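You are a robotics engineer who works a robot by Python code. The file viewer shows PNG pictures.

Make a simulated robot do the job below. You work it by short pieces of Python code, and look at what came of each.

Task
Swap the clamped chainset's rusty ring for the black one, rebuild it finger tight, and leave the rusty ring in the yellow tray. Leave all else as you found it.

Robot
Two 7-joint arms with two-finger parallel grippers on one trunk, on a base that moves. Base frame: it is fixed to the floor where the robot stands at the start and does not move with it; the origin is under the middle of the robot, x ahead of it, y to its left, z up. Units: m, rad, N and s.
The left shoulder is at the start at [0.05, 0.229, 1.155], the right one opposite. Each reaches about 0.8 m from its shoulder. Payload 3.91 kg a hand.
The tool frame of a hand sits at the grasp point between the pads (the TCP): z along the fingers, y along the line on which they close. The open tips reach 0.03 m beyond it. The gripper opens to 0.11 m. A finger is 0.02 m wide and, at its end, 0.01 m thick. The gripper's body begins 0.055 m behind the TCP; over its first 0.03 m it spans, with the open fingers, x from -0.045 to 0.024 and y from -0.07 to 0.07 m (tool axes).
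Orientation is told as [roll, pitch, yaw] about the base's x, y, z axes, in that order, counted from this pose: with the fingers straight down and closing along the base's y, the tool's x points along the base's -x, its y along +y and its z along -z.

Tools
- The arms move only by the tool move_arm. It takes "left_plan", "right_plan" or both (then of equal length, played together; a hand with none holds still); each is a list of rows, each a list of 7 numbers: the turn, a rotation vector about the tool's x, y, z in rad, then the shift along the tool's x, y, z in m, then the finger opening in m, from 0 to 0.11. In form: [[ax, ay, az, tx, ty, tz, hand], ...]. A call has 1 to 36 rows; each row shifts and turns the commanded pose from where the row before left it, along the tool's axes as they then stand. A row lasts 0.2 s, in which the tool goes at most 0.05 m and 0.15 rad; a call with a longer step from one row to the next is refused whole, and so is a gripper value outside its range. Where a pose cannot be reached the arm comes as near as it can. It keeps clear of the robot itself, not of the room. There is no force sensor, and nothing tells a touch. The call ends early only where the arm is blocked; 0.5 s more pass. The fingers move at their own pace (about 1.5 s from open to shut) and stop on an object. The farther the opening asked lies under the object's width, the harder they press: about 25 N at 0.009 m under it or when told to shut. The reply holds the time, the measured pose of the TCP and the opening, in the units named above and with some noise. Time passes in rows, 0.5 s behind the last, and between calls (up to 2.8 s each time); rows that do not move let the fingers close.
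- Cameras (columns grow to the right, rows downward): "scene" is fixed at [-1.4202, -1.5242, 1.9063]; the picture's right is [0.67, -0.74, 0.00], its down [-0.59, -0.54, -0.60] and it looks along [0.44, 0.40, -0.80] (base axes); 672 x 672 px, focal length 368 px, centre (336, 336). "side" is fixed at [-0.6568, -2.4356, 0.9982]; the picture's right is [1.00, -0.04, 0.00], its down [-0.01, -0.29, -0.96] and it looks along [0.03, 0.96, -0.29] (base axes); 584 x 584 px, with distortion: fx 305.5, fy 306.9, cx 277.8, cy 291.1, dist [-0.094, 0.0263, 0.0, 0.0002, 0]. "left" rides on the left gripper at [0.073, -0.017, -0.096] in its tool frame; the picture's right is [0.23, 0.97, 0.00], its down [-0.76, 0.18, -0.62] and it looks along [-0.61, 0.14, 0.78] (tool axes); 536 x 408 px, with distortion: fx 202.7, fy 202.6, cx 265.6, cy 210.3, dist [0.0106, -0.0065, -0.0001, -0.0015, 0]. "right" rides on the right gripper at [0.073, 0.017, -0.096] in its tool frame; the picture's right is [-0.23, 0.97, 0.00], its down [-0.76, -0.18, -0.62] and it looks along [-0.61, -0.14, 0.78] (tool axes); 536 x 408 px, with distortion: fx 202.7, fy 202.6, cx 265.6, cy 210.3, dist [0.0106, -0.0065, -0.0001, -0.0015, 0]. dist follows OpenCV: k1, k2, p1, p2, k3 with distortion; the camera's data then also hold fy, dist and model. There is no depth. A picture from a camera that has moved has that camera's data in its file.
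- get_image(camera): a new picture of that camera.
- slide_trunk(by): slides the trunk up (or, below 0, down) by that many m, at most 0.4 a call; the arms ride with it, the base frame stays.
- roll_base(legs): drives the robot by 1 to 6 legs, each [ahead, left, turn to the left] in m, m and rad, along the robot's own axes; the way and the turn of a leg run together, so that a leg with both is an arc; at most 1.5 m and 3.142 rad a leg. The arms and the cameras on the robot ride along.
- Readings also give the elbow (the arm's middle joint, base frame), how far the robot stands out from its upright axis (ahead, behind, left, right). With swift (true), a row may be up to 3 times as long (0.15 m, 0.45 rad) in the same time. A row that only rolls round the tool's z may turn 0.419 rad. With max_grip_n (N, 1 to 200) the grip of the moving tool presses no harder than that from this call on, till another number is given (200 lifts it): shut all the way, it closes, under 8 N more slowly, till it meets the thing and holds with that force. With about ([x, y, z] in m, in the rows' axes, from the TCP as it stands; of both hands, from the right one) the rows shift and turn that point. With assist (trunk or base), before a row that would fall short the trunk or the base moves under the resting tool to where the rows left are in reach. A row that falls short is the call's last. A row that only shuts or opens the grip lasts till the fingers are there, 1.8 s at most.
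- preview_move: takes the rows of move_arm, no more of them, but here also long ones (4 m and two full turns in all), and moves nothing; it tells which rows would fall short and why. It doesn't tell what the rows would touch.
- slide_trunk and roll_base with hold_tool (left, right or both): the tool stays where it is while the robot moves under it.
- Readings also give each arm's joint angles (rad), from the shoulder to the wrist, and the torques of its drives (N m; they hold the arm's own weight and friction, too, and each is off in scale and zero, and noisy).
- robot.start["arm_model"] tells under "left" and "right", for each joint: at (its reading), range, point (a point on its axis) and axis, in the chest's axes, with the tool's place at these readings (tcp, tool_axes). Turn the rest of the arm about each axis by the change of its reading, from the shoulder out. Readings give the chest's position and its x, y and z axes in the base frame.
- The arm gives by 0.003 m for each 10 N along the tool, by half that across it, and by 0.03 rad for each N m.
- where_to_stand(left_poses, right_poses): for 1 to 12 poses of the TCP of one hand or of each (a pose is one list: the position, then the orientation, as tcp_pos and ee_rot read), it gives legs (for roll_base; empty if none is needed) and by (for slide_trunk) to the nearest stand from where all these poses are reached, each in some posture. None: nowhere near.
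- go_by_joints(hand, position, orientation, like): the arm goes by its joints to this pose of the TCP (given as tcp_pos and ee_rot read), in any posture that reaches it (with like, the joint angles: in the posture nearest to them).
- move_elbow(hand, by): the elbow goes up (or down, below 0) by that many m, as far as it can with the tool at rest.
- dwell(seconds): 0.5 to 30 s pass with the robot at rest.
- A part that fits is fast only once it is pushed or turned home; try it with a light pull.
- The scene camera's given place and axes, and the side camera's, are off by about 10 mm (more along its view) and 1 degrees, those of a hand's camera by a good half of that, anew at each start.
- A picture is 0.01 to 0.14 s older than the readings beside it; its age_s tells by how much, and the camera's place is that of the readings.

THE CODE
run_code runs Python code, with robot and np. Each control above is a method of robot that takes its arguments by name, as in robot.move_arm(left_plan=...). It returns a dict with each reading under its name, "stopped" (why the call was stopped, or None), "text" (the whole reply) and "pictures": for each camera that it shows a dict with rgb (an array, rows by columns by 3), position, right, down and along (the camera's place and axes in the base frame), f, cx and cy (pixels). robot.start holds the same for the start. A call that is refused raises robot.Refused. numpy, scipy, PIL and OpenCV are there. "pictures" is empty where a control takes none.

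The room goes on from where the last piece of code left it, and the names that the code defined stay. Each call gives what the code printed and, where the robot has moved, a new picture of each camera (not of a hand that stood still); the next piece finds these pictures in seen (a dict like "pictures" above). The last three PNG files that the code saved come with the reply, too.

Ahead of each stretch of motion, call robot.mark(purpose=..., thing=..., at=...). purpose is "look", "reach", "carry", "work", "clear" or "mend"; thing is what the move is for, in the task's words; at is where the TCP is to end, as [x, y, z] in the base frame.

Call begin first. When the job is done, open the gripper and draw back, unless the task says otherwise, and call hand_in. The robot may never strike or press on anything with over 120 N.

Request:
begin()

```text
The code runs in /workdir/runs/start0.
clock: 0.0
left_tcp_pos: [0.5101, 0.0899, 1.1384]
left_ee_rot: [0.002, 0.0, 0.001]
left_grip_width: 0.1098
left_joint angles: [2.18, 0.311, -1.979, 1.293, -0.965, 1.56, -2.283]
left_joint torques: [15.74, 0.9, 6.79, -2.62, -0.14, 0.15, -0.19]
left_elbow: [0.2973, 0.3067, 1.3189]
right_tcp_pos: [0.3819, -0.2908, 1.0999]
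right_ee_rot: [0.0, 0.001, 0.0]
right_grip_width: 0.1099
right_joint angles: [-0.374, 2.251, 0.532, 1.998, -0.969, 1.374, -2.468]
right_joint torques: [8.37, 5.69, 4.25, -3.47, 0.02, 0.03, -0.05]
right_elbow: [0.1376, -0.4614, 1.3383]
trunk travel left (down, up): [-0.375, 0.128]
robot x, y, heading: [-0.0027, -0.0048, 0.002]
stands out: [0.558, 0.295, 0.379, 0.538]
chest position: [0.0006, 0.0005, 1.1548]
chest axes: [[1.0, 0.0, 0.0], [0.0, 1.0, 0.0], [0.0, 0.0, 1.0]]
at 0 s; pictures: scene, right, left, side
```

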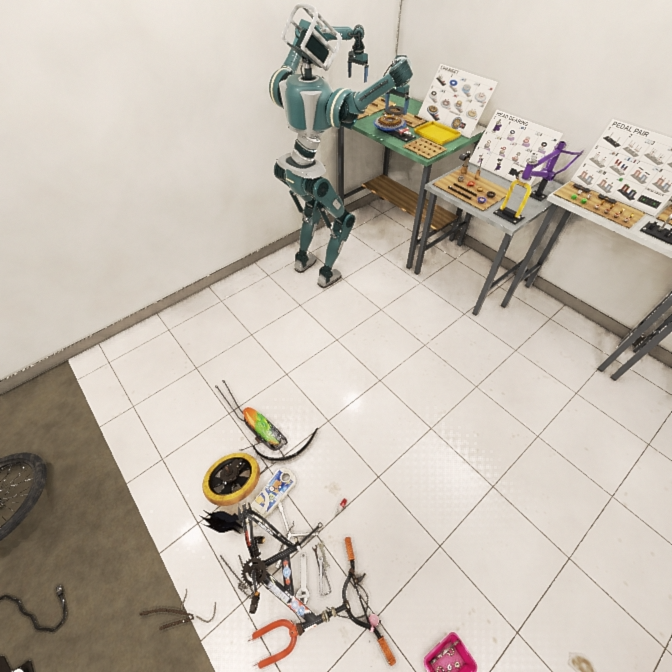

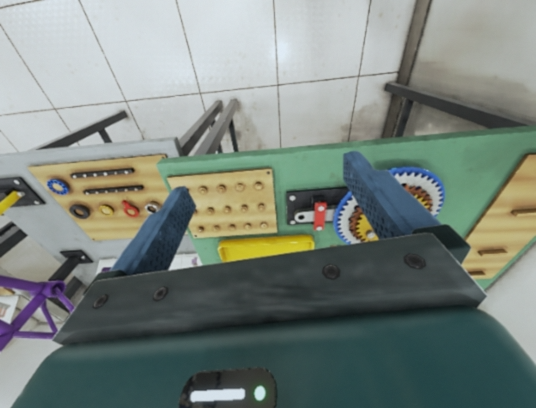

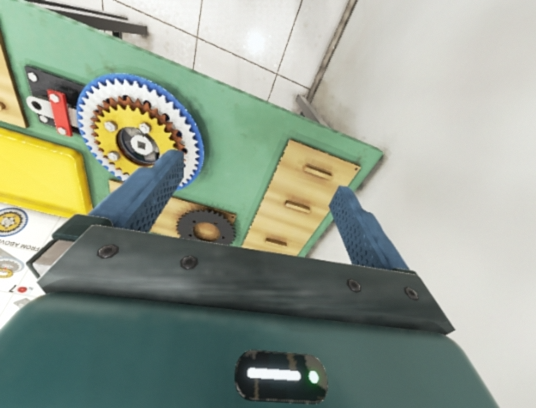

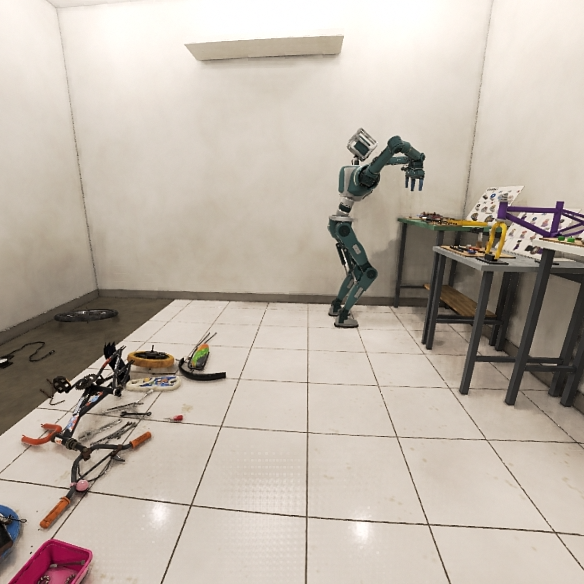

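```python
from PIL import Image
import cv2, json
print(robot.start.keys())
P=robot.start['pictures']
for k,v in P.items():
    print(k,{a:(b if a!='rgb' else b.shape) for a,b in v.items()})
print(robot.start['arm_model'])
def crop(rgb,box,s,name):
    im=Image.fromarray(rgb).crop(box); im=im.resize((int(im.width*s),int(im.height*s)),Image.LANCZOS); im.save(name)
crop(P['scene']['rgb'],(330,40,530,200),6,'a.png')
crop(P['left']['rgb'],(0,30,380,300),3.5,'b.png')
crop(P['right']['rgb'],(150,130,536,300),3.5,'c.png')
```

```text
dict_keys(['stopped', 'text', 'clock', 'left_tcp_pos', 'left_ee_rot', 'left_grip_width', 'left_joint angles', 'left_joint torques', 'left_elbow', 'right_tcp_pos', 'right_ee_rot', 'right_grip_width', 'right_joint angles', 'right_joint torques', 'right_elbow', 'trunk travel left (down, up)', 'robot x, y, heading', 'stands out', 'chest position', 'chest axes', 'pictures', 'arm_model'])
scene {'position': array([-1.4202, -1.5242,  1.9063]), 'right': array([ 0.6715, -0.741 ,  0.    ]), 'down': array([-0.5943, -0.5386, -0.5973]), 'along': array([ 0.4426,  0.4011, -0.802 ]), 'f': 367.9, 'cx': 336.0, 'cy': 336.0, 'age_s': 0.055, 'rgb': (672, 672, 3)}
right {'position': array([ 0.3097, -0.2732,  1.1958]), 'right': array([2.280e-01, 9.737e-01, 6.000e-04]), 'down': array([ 0.761 , -0.1786,  0.6237]), 'along': array([ 0.6074, -0.1417, -0.7817]), 'f': 202.7, 'cx': 265.6, 'cy': 210.3, 'fy': 202.6, 'dist': array([ 0.0106, -0.0065, -0.0001, -0.0015,  0.    ]), 'model': 'radial', 'age_s': 0.032, 'rgb': (408, 536, 3)}
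left {'position': array([0.4381, 0.0736, 1.2351]), 'right': array([-2.290e-01,  9.734e-01,  5.000e-04]), 'down': array([0.7614, 0.1787, 0.6231]), 'along': array([ 0.6065,  0.1431, -0.7821]), 'f': 202.7, 'cx': 265.6, 'cy': 210.3, 'fy': 202.6, 'dist': array([ 0.0106, -0.0065, -0.0001, -0.0015,  0.    ]), 'model': 'radial', 'age_s': 0.04, 'rgb': (408, 536, 3)}
side {'position': array([-0.6568, -2.4356,  0.9982]), 'right': array([ 0.9994, -0.0354,  0.    ]), 'down': array([-0.0101, -0.2863, -0.9581]), 'along': array([ 0.0339,  0.9575, -0.2865]), 'f': 305.5, 'cx': 277.8, 'cy': 291.1, 'fy': 306.9, 'dist': array([-0.094 ,  0.0263,  0.    ,  0.0002,  0.    ]), 'model': 'radial', 'age_s': 0.039, 'rgb': (584, 584, 3)}
{'left': {'at': [2.17922, 0.31067, -1.9792, 1.29346, -0.96587, 1.56032, -2.28307], 'range': [[-1.15192, 2.96706], [-0.40143, 2.56563], [-2.56563, 2.56563], [0.03491, 2.51327], [-2.86234, 2.86234], [-2.00713, 2.00713], [-3.00197, 3.00197]], 'point': [[0.05, 0.1646, 0.0], [0.05, 0.229, 0.0], [0.1227, 0.2574, 0.0506], [0.3013, 0.3063, 0.1654], [0.3766, 0.2443, 0.1758], [0.51, 0.09, 0.1737], [0.51, 0.09, 0.1187]], 'axis': [[0.0, -1.0, 0.0], [-0.5716, 0.0, 0.8206], [-0.7813, -0.3058, -0.5442], [0.4249, 0.3782, -0.8225], [-0.6537, 0.7567, 0.0102], [0.7567, 0.6537, 0.0], [-0.0001, 0.0001, 1.0]], 'slides': [False, False, False, False, False, False, False], 'tcp': [0.51, 0.0899, -0.0163], 'tool_axes': [[-1.0, -0.0003, -0.0001], [-0.0003, 1.0, -0.0001], [0.0001, -0.0001, -1.0]]}, 'right': {'at': [-0.3735, 2.25182, 0.53145, 1.99805, -0.96901, 1.37357, -2.46737], 'range': [[-1.15192, 2.96706], [-0.40143, 2.56563], [-2.56563, 2.56563], [0.03491, 2.51327], [-2.86234, 2.86234], [-2.00713, 2.00713], [-3.00197, 3.00197]], 'point': [[0.05, -0.1646, 0.0], [0.05, -0.229, 0.0], [0.0714,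 -0.3013, 0.0545], [0.1401, -0.4635, 0.1827], [0.2257, -0.4162, 0.1751], [0.382, -0.2913, 0.1352], [0.382, -0.2912, 0.0802]], 'axis': [[0.0, -1.0, 0.0], [-0.931, 0.0, 0.3649], [0.2297, -0.777, 0.5861], [-0.2275, 0.5427, 0.8085], [0.766, 0.6124, -0.1955], [-0.6244, 0.7811, 0.0002], [0.0002, 0.0004, -1.0]], 'slides': [False, False, False, False, False, False, False], 'tcp': [0.382, -0.2912, -0.0548], 'tool_axes': [[-1.0, -0.0003, -0.0002], [-0.0003, 1.0, 0.0004], [0.0002, 0.0004, -1.0]]}}
at 0 s; pictures: a.png, b.png, c.png
```

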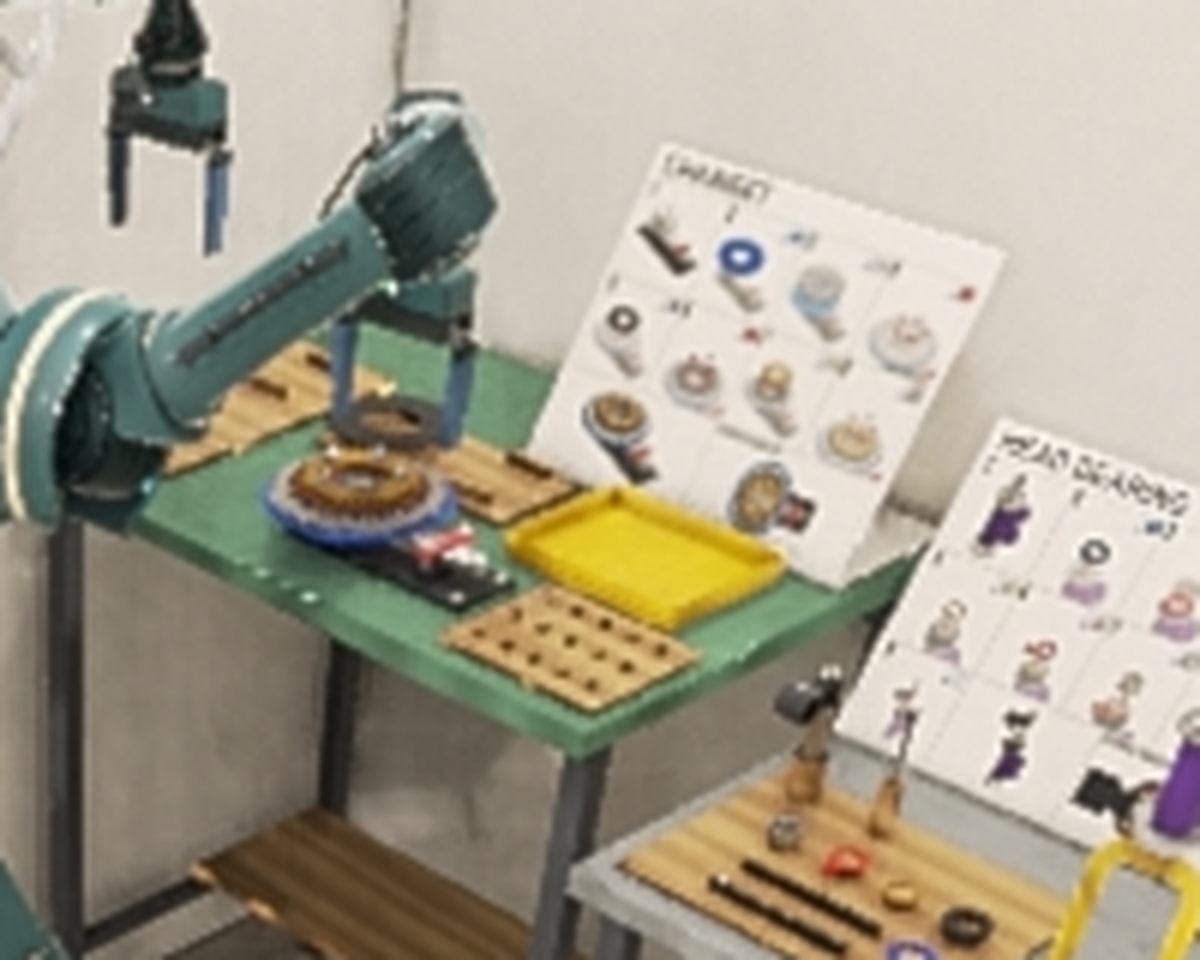

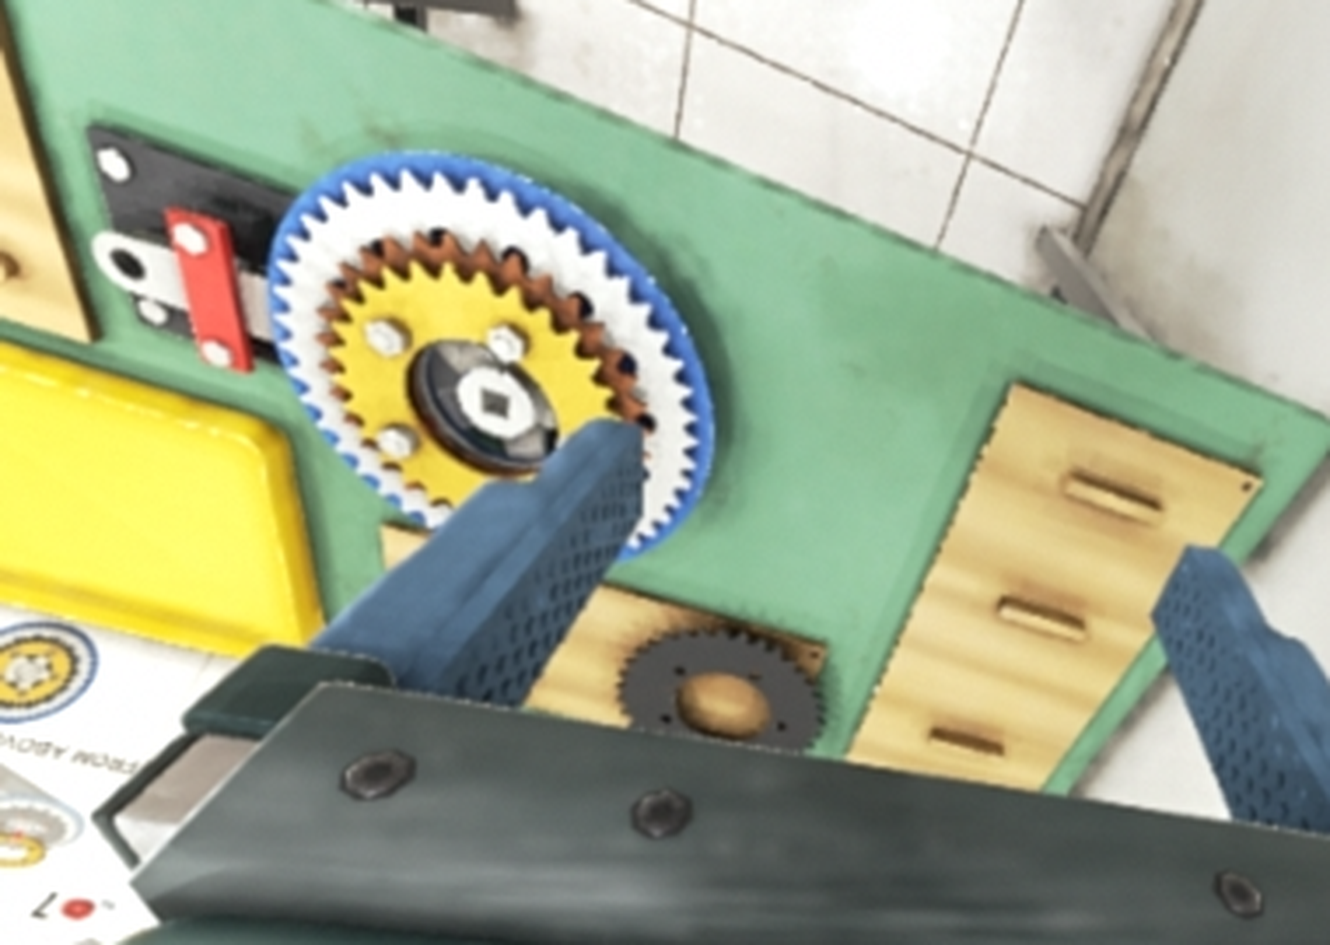

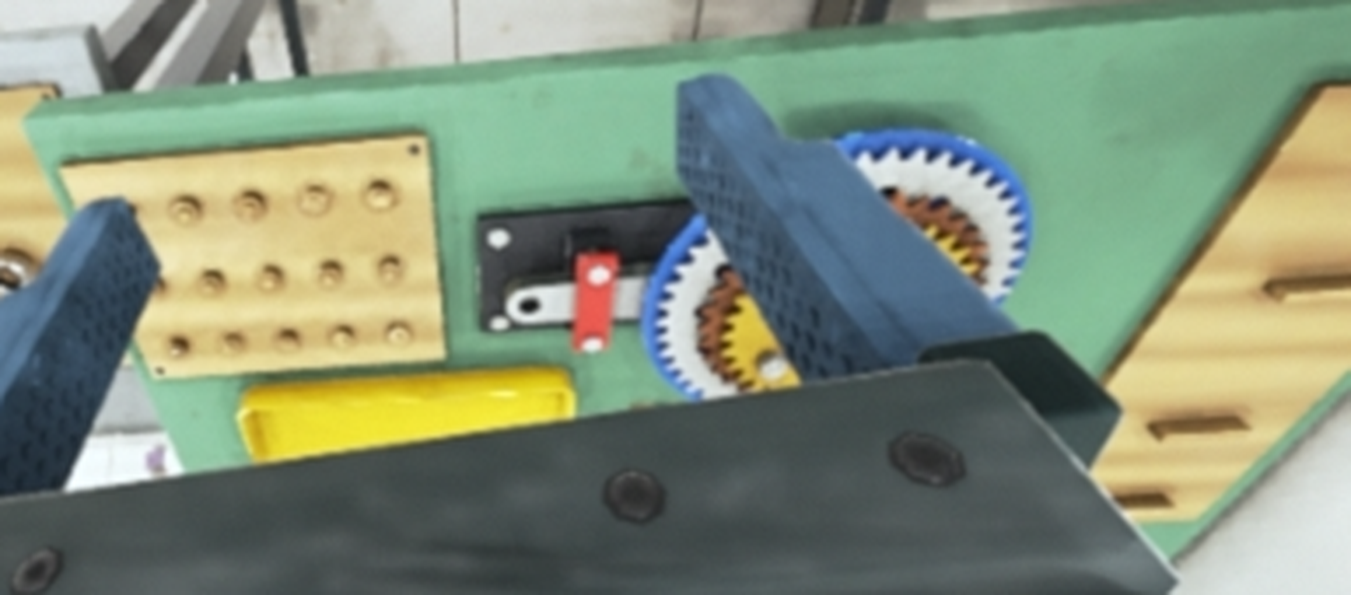

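```python
from scipy.spatial.transform import Rotation as Rot
np.set_printoptions(precision=4,suppress=True,linewidth=150)
def K_of(p): return np.array([[p['f'],0,p['cx']],[0,p.get('fy',p['f']),p['cy']],[0,0,1.]])
def D_of(p): return np.array(p.get('dist',np.zeros(5)),float)
def Rc(p): return np.stack([p['right'],p['down'],p['along']],1)
def ray(p,uv):
    n=cv2.undistortPoints(np.array(uv,float).reshape(-1,1,2),K_of(p),D_of(p)).reshape(-1,2)
    d=np.c_[n,np.ones(len(n))]@Rc(p).T
    d/=np.linalg.norm(d,axis=1)[:,None]
    return d[0] if np.ndim(uv)==1 else d
def proj(p,X):
    X=np.array(X,float); Xc=(X.reshape(-1,3)-p['position'])@Rc(p)
    uv,_=cv2.projectPoints(Xc,np.zeros(3),np.zeros(3),K_of(p),D_of(p)); uv=uv.reshape(-1,2)
    return uv[0] if X.ndim==1 else uv
def onz(p,uv,z):
    d=ray(p,uv); t=(z-p['position'][2])/d[...,2]
    return p['position']+d*np.asarray(t)[...,None]
def tri(obs):
    A=np.zeros((3,3));b=np.zeros(3)
    for p,uv in obs:
        d=ray(p,uv);M=np.eye(3)-np.outer(d,d);A+=M;b+=M@p['position']
    X=np.linalg.solve(A,b)
    return X,[np.round(proj(p,X)-np.array(uv),1).tolist() for p,uv in obs]
L0,R0,S0=P['left'],P['right'],P['scene']
lb=lambda u,v:(u/3.5-.5,30+v/3.5-.5); rc=lambda u,v:(150+u/3.5-.5,130+v/3.5-.5); sa=lambda u,v:(330+u/6-.5,40+v/6-.5)
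for n,a,b in [('red1',(190,237),(599,274)),('red2',(217,355),(593,345)),('hole',(127,263),(528,304)),('pl1',(114,163),(498,238)),('pl2',(152,311),(499,323)),('bolt',(397,440),(770,366)),('rack1',(1075,487),(1275,290)),('rack2',(1005,605),(1155,430))]:
    print(n,*tri([(L0,lb(*a)),(R0,rc(*b))]))
```

```text
red1 [ 0.568  -0.2243  0.8869] [[0.0, -0.0], [0.0, 0.0]]
red2 [ 0.621  -0.2312  0.8875] [[-0.0, 0.1], [0.0, -0.1]]
hole [ 0.5898 -0.2649  0.8769] [[0.1, -0.1], [-0.0, 0.1]]
pl1 [ 0.555  -0.2751  0.8536] [[-0.0, 0.1], [0.0, -0.0]]
pl2 [ 0.6218 -0.2845  0.8536] [[0.1, -0.0], [0.0, 0.1]]
bolt [ 0.6313 -0.1398  0.9151] [[-0.2, 0.3], [0.1, -0.3]]
rack1 [0.633  0.171  0.8795] [[-16.4, 14.1], [19.2, -18.2]]
rack2 [0.7323 0.1499 0.8799] [[-18.1, 15.0], [17.7, -19.7]]
at 0 s; pictures: none, as the robot has not moved
```

```python
def ortho(p,xr,yr,z,res,name=None,grid=0.05):
    # picture: up = +x, left = +y
    xs=np.arange(xr[1],xr[0],-res); ys=np.arange(yr[1],yr[0],-res)
    X,Y=np.meshgrid(xs,ys,indexing='ij')
    Pw=np.stack([X,Y,np.full_like(X,z)],-1).reshape(-1,3)
    Xc=(Pw-p['position'])@Rc(p)
    zc=np.maximum(Xc[:,2],1e-6); a=Xc[:,0]/zc;b=Xc[:,1]/zc;r2=a*a+b*b
    k1,k2,p1,p2,k3=D_of(p); f=1+k1*r2+k2*r2**2+k3*r2**3
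    u=a*f+2*p1*a*b+p2*(r2+2*a*a); v=b*f+p1*(r2+2*b*b)+2*p2*a*b
    K=K_of(p); u=u*K[0,0]+K[0,2]; v=v*K[1,1]+K[1,2]
    bad=(Xc[:,2]<1e-3)|(r2>4); u[bad]=-10
    im=cv2.remap(p['rgb'],u.reshape(X.shape).astype('f4'),v.reshape(X.shape).astype('f4'),cv2.INTER_CUBIC)
    im=np.ascontiguousarray(im)
    if grid:
        for x in np.arange(np.ceil(xr[0]/grid)*grid,xr[1],grid):
            r=int(round((xr[1]-x)/res)); cv2.line(im,(0,r),(12,r),(255,0,0),1); cv2.putText(im,'%.3f'%x,(14,r+4),0,0.4,(255,0,0),1)
            for y in np.arange(np.ceil(yr[0]/grid)*grid,yr[1],grid):
                c=int(round((yr[1]-y)/res)); cv2.drawMarker(im,(c,r),(255,0,255),cv2.MARKER_CROSS,5,1)
        for y in np.arange(np.ceil(yr[0]/grid)*grid,yr[1],grid):
            c=int(round((yr[1]-y)/res)); cv2.line(im,(c,0),(c,12),(255,0,0),1); cv2.putText(im,'%.3f'%y,(c-20,24),0,0.4,(255,0,0),1)
    if name: Image.fromarray(im).save(name)
    return im
ortho(L0,(0.4,1.1),(-0.6,0.45),0.85,0.0008,'a.png');ortho(R0,(0.4,1.1),(-0.6,0.45),0.85,0.0008,'b.png');ortho(S0,(0.4,1.1),(-0.6,0.45),0.85,0.0008,'c.png');
```

```text
at 0 s; pictures: a.png, b.png, c.png
```

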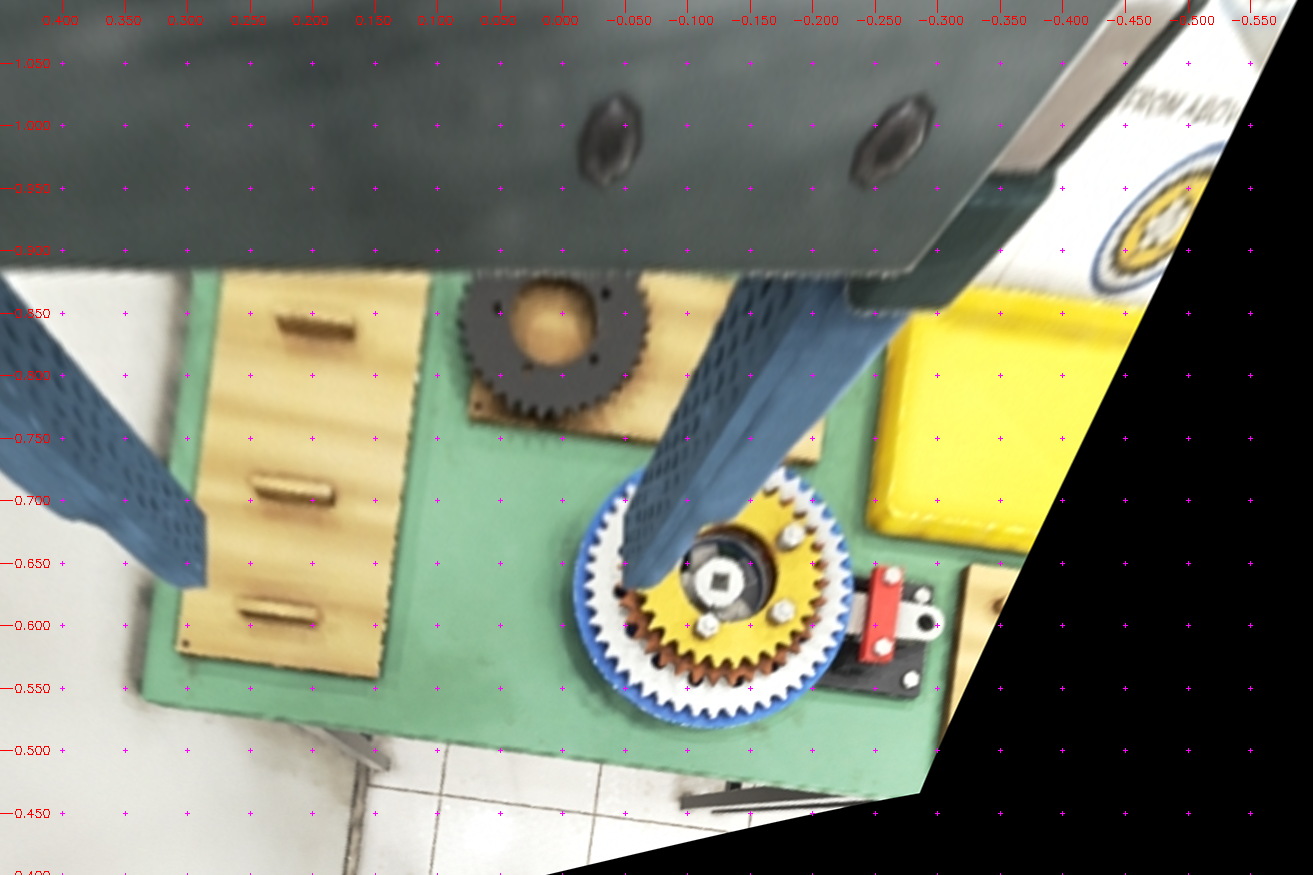

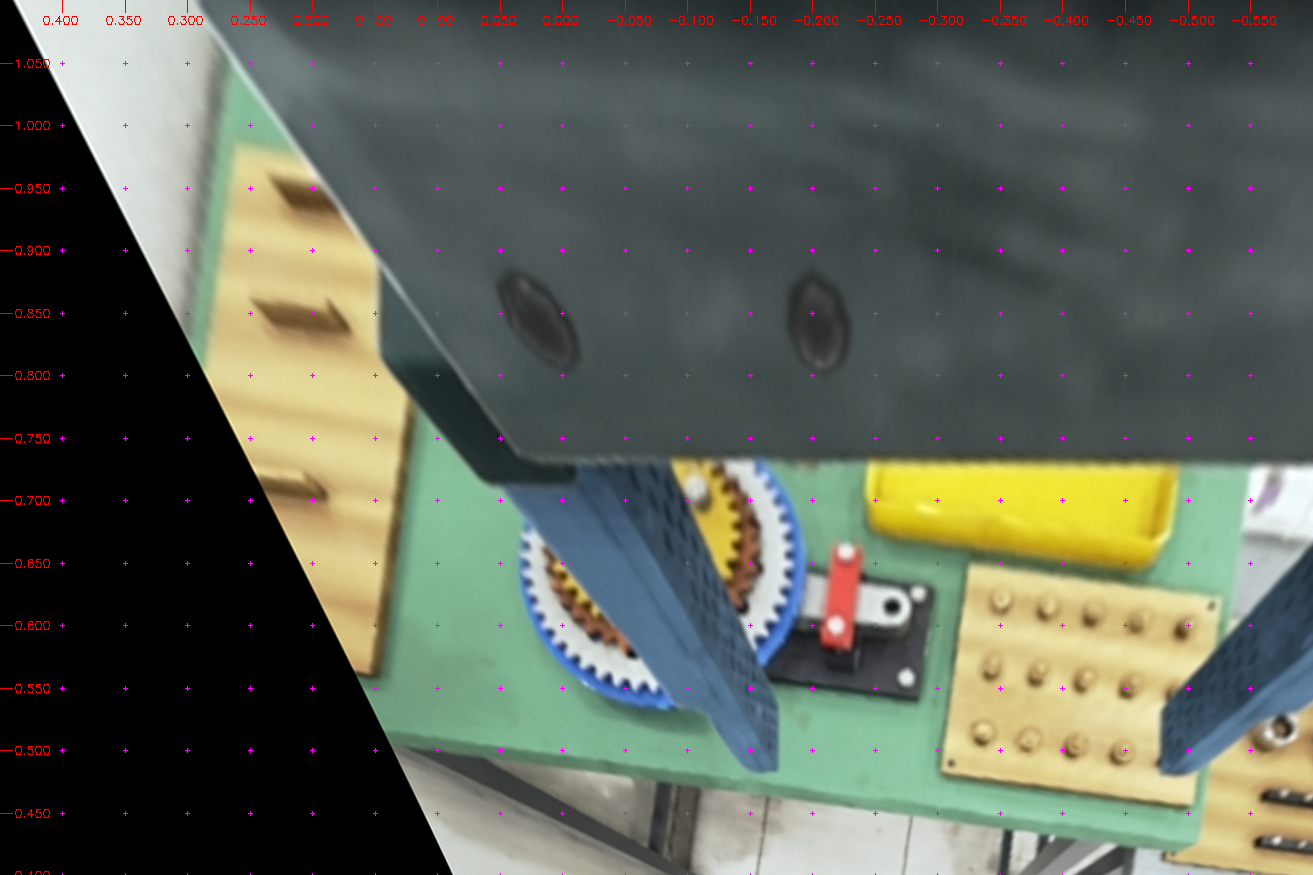

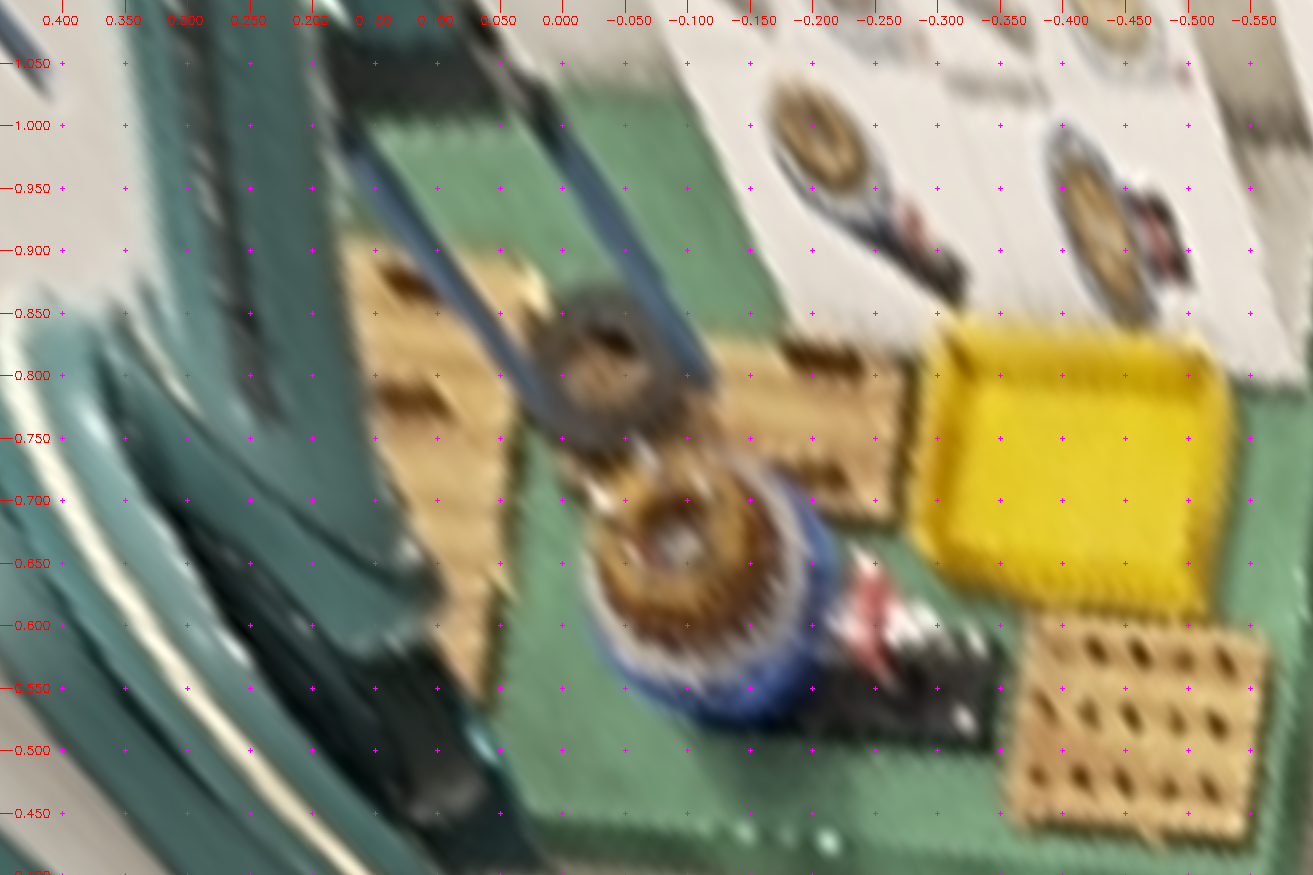

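```python
print('wall',onz(S0,(80,366),0),onz(S0,(285,252),0), onz(S0,(560,308),0))
print('legs',onz(S0,(409,270),0),onz(S0,(475,313),0),onz(S0,(416,275),0))
SD=P['side']
crop(SD['rgb'],(310,110,584,340),4.5,'a.png')
crop(S0['rgb'],(260,100,500,320),5,'b.png')
print(tri([(S0,sa(668,143)),(SD,(497,186))]),tri([(S0,sa(1007,248)),(SD,(524,186))]))
print(onz(S0,sa(840,588),0.84))
poses=[[0.605,-0.095,0.94,0,0,0],[0.5,-0.34,0.89,0,0,0],[0.6,-0.48,0.89,0,0,0],[0.76,-0.37,0.92,0,0,0],[0.78,-0.14,0.91,0,0,0],[0.80,-0.04,0.91,0,0,0],[0.80,-0.04,1.0,0,0,0]]
print(robot.where_to_stand(right_poses=poses))
print(robot.where_to_stand(right_poses=poses[:5],left_poses=[[0.80,0.06,0.91,0,0,0],[0.605,-0.05,0.94,0,0,0]]))
```

```text
wall [-1.584   0.4316  0.    ] [-0.0306  0.2709  0.    ] [ 0.8392 -1.5471  0.    ]
legs [ 0.4521 -0.5621  0.    ] [ 0.4083 -1.1383  0.    ] [ 0.4432 -0.6313  0.    ]
(array([ 1.0461, -0.1904,  1.1068]), [[3.5, -4.2], [-3.1, 2.9]]) (array([ 0.9357, -0.602 ,  1.1109]), [[-0.1, 0.1], [0.1, -0.1]])
[ 0.8179 -0.5844  0.84  ]
{'stopped': None, 'text': 'legs: [[0.225, 0.0, 0.0], [0.0, 0.0, 0.262]]\nby: 0.0', 'legs': [[0.225, 0.0, 0.0], [0.0, 0.0, 0.262]], 'by': 0.0, 'pictures': {}}
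{'stopped': None, 'text': 'legs: [[0.3, -0.075, 0.0]]\nby: 0.1', 'legs': [[0.3, -0.075, 0.0]], 'by': 0.1, 'pictures': {}}
at 0 s; pictures: scene, side, a.png, b.png
```

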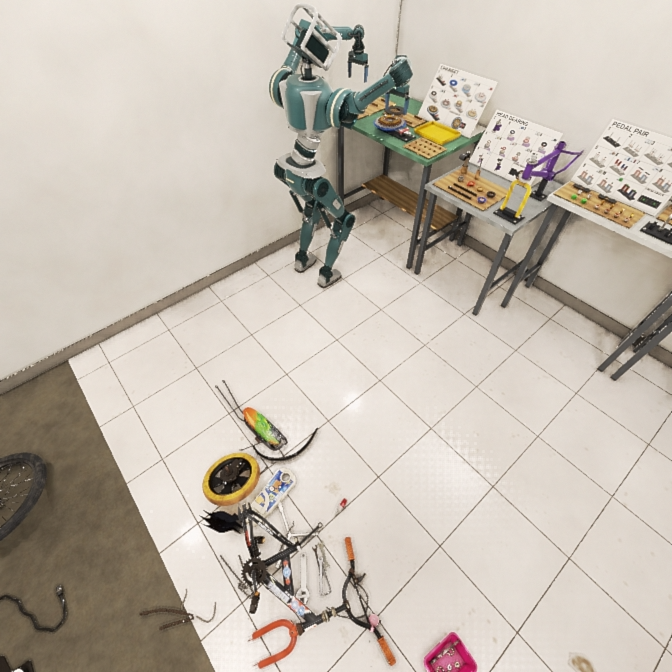

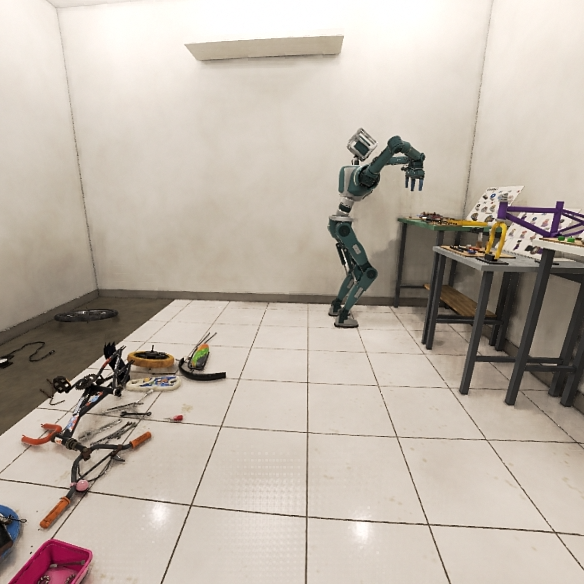

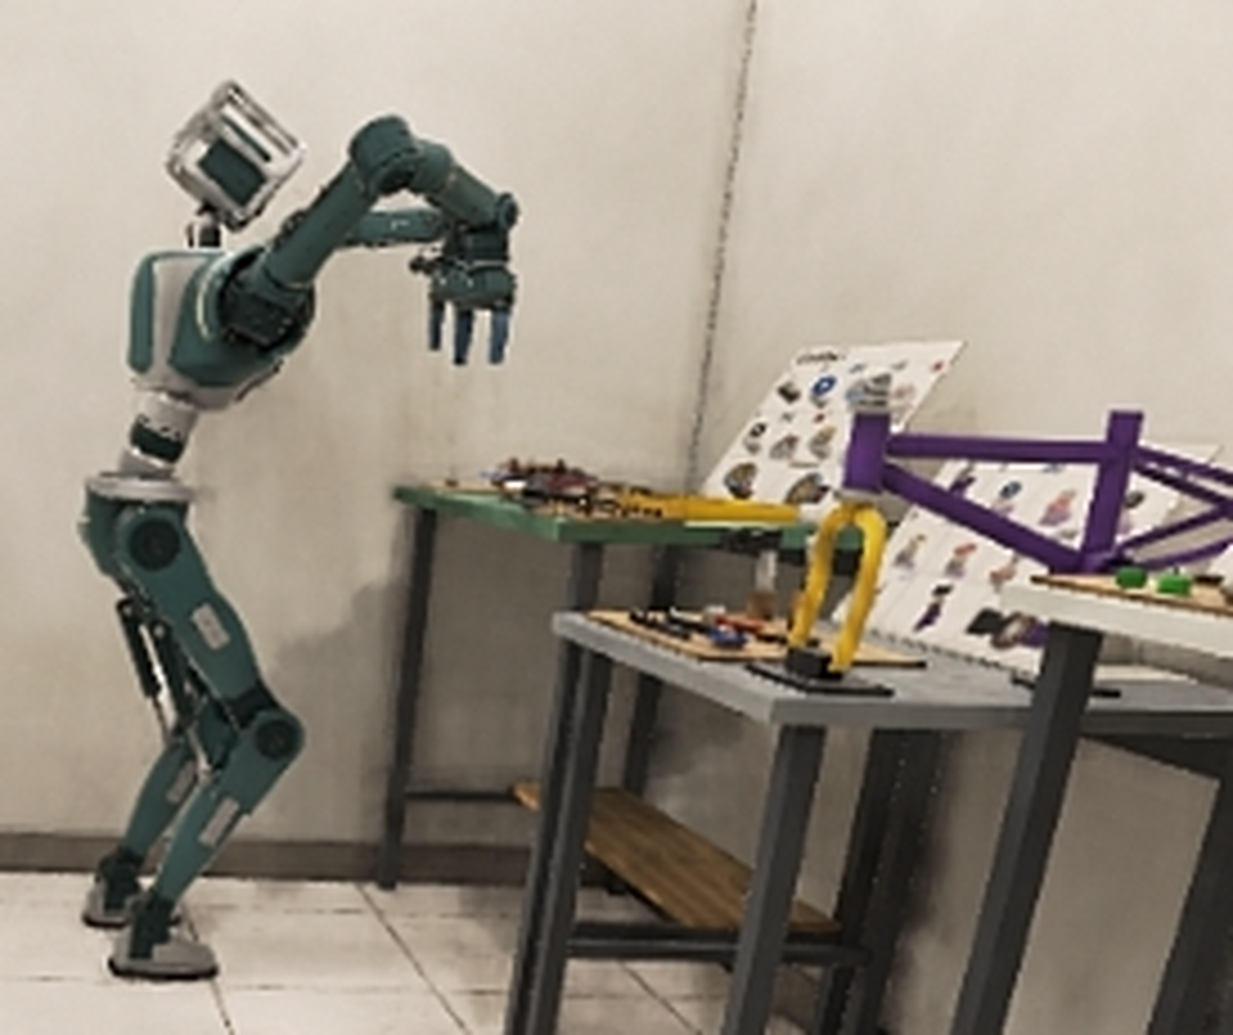

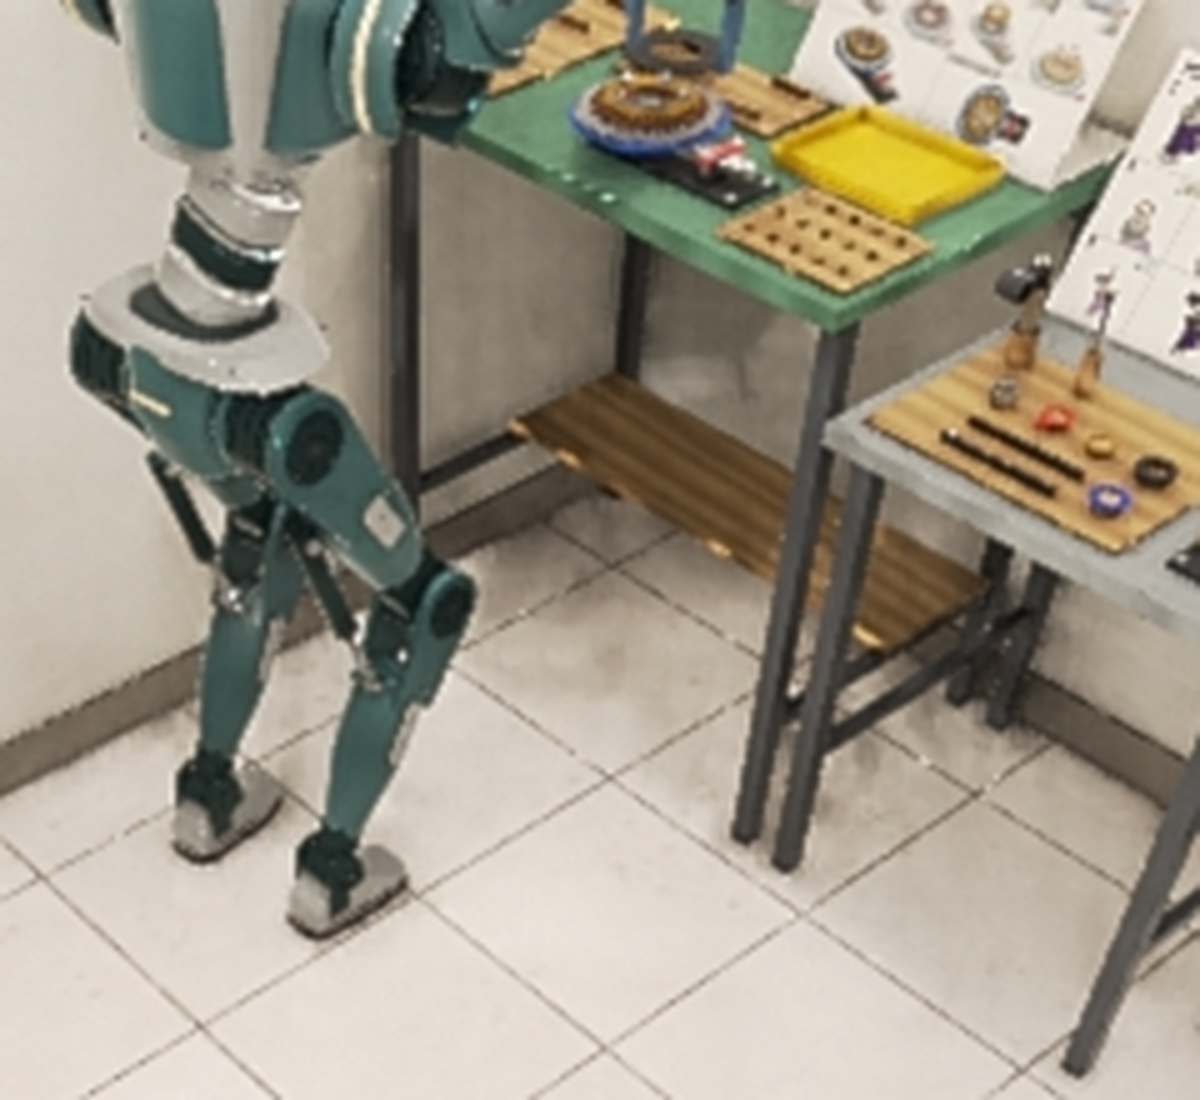

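```python
ortho(L0,(-0.1,1.3),(-0.6,0.8),0.0,0.0015,'a.png',0.1);ortho(R0,(-0.1,1.3),(-0.6,0.8),0.0,0.0015,'b.png',0.1);
```

```text
at 0 s; pictures: a.png, b.png
```

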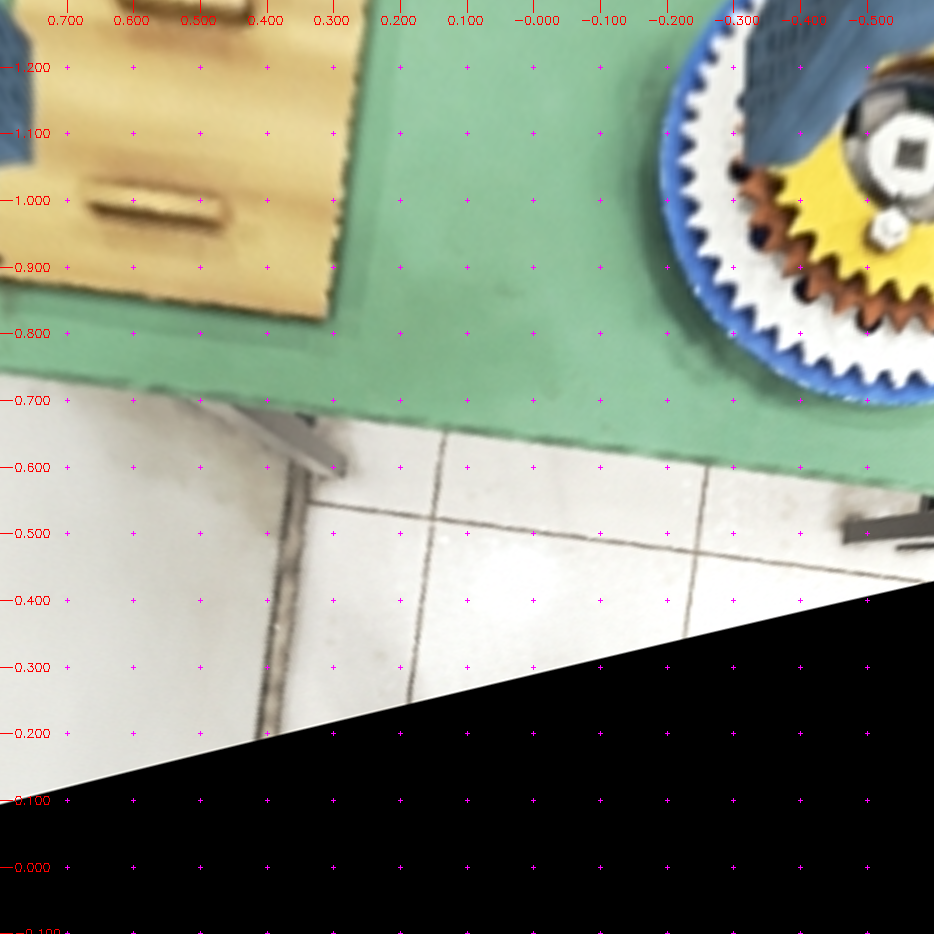

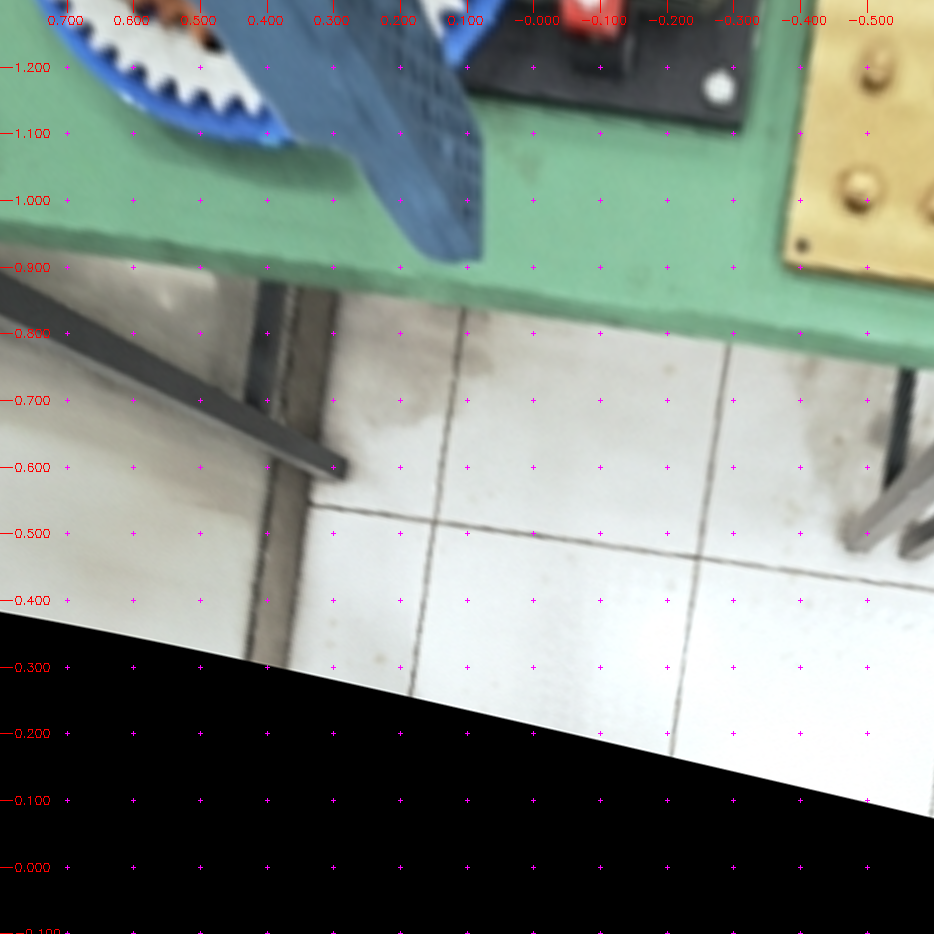

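```python
def show(r):
    print({k:(np.round(v,4).tolist() if not isinstance(v,(str,type(None))) else v) for k,v in r.items() if k not in('pictures','text','chest axes','arm_model')})
robot.mark(purpose='reach',thing='clamped chainset',at=[0.64,-0.39,1.10])
r=robot.roll_base(legs=[[0.26,-0.10,0.0]])
print(r['text']); last=r
```

```text
clock: 2.3
left_tcp_pos: [0.7692, -0.0075, 1.1382]
left_ee_rot: [0.002, 0.0, 0.003]
left_grip_width: 0.1098
left_joint angles: [2.18, 0.311, -1.979, 1.293, -0.965, 1.56, -2.283]
left_joint torques: [15.9, 1.21, 6.86, -2.77, -0.17, 0.15, -0.2]
left_elbow: [0.5591, 0.2068, 1.3189]
right_tcp_pos: [0.6403, -0.3902, 1.1006]
right_ee_rot: [0.0, 0.001, 0.002]
right_grip_width: 0.1099
right_joint angles: [-0.374, 2.251, 0.532, 1.998, -0.969, 1.374, -2.468]
right_joint torques: [8.65, 4.97, 4.56, -3.16, 0.09, 0.04, -0.06]
right_elbow: [0.4001, -0.5635, 1.3375]
trunk travel left (down, up): [-0.375, 0.128]
robot x, y, heading: [0.2562, -0.0992, 0.006]
stands out: [0.558, 0.295, 0.379, 0.538]
chest position: [0.2577, -0.0998, 1.1552]
chest axes: [[1.0, 0.0014, -0.0002], [-0.0014, 1.0, 0.0002], [0.0002, -0.0002, 1.0]]
at 2 s; pictures: scene, right, left, side
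```

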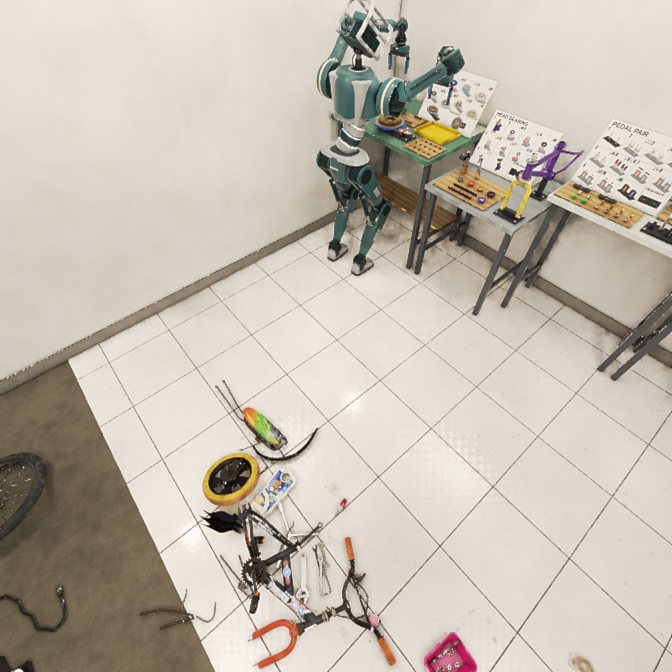

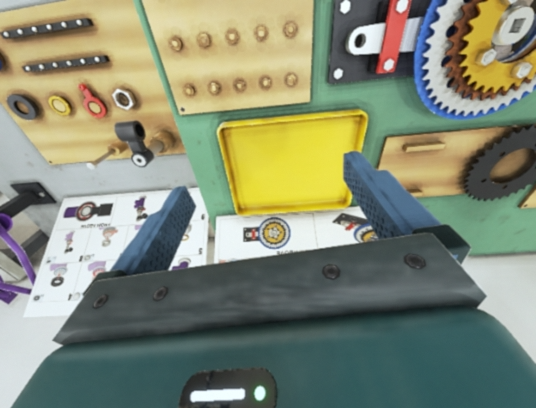

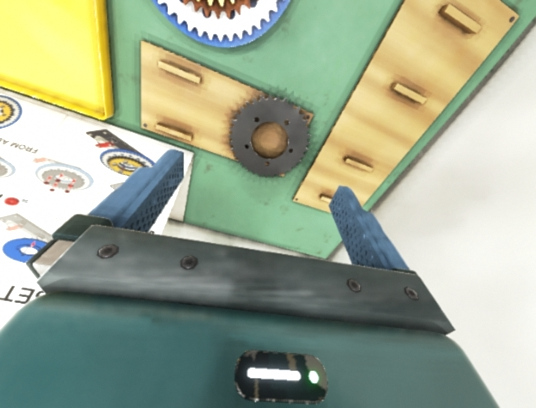

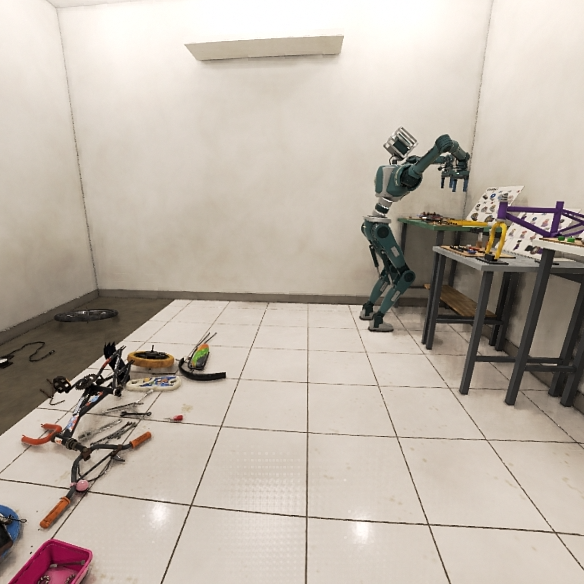

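```python
import time
def avg(cam,n=4):
    ps=[]
    for i in range(n):
        g=robot.get_image(camera=cam); ps.append(g['pictures'][cam])
    p=dict(ps[0]); p['rgb']=np.mean([q['rgb'].astype('f4') for q in ps],0).round().astype('u1')
    p['position']=np.mean([q['position'] for q in ps],0)
    R=Rot.from_matrix([Rc(q) for q in ps]).mean().as_matrix(); p['right'],p['down'],p['along']=R.T
    p['spread']=(np.std([q['position'] for q in ps],0),np.std([q['along'] for q in ps],0)); p['g']=g
    return p
t=time.time();L1=avg('left',6);R1=avg('right',6);print(time.time()-t,L1['spread'],R1['spread']);print(R1['g']['text'])
crop(R1['rgb'],(150,0,536,260),3.5,'a.png')
crop(L1['rgb'],(0,0,340,310),3.5,'b.png')
crop(R1['rgb'],(400,0,536,130),8,'c.png')
```

```text
6.0978147983551025 (array([0., 0., 0.]), array([0., 0., 0.])) (array([0., 0., 0.]), array([0., 0., 0.]))
taken
at 2 s; pictures: a.png, b.png, c.png
```

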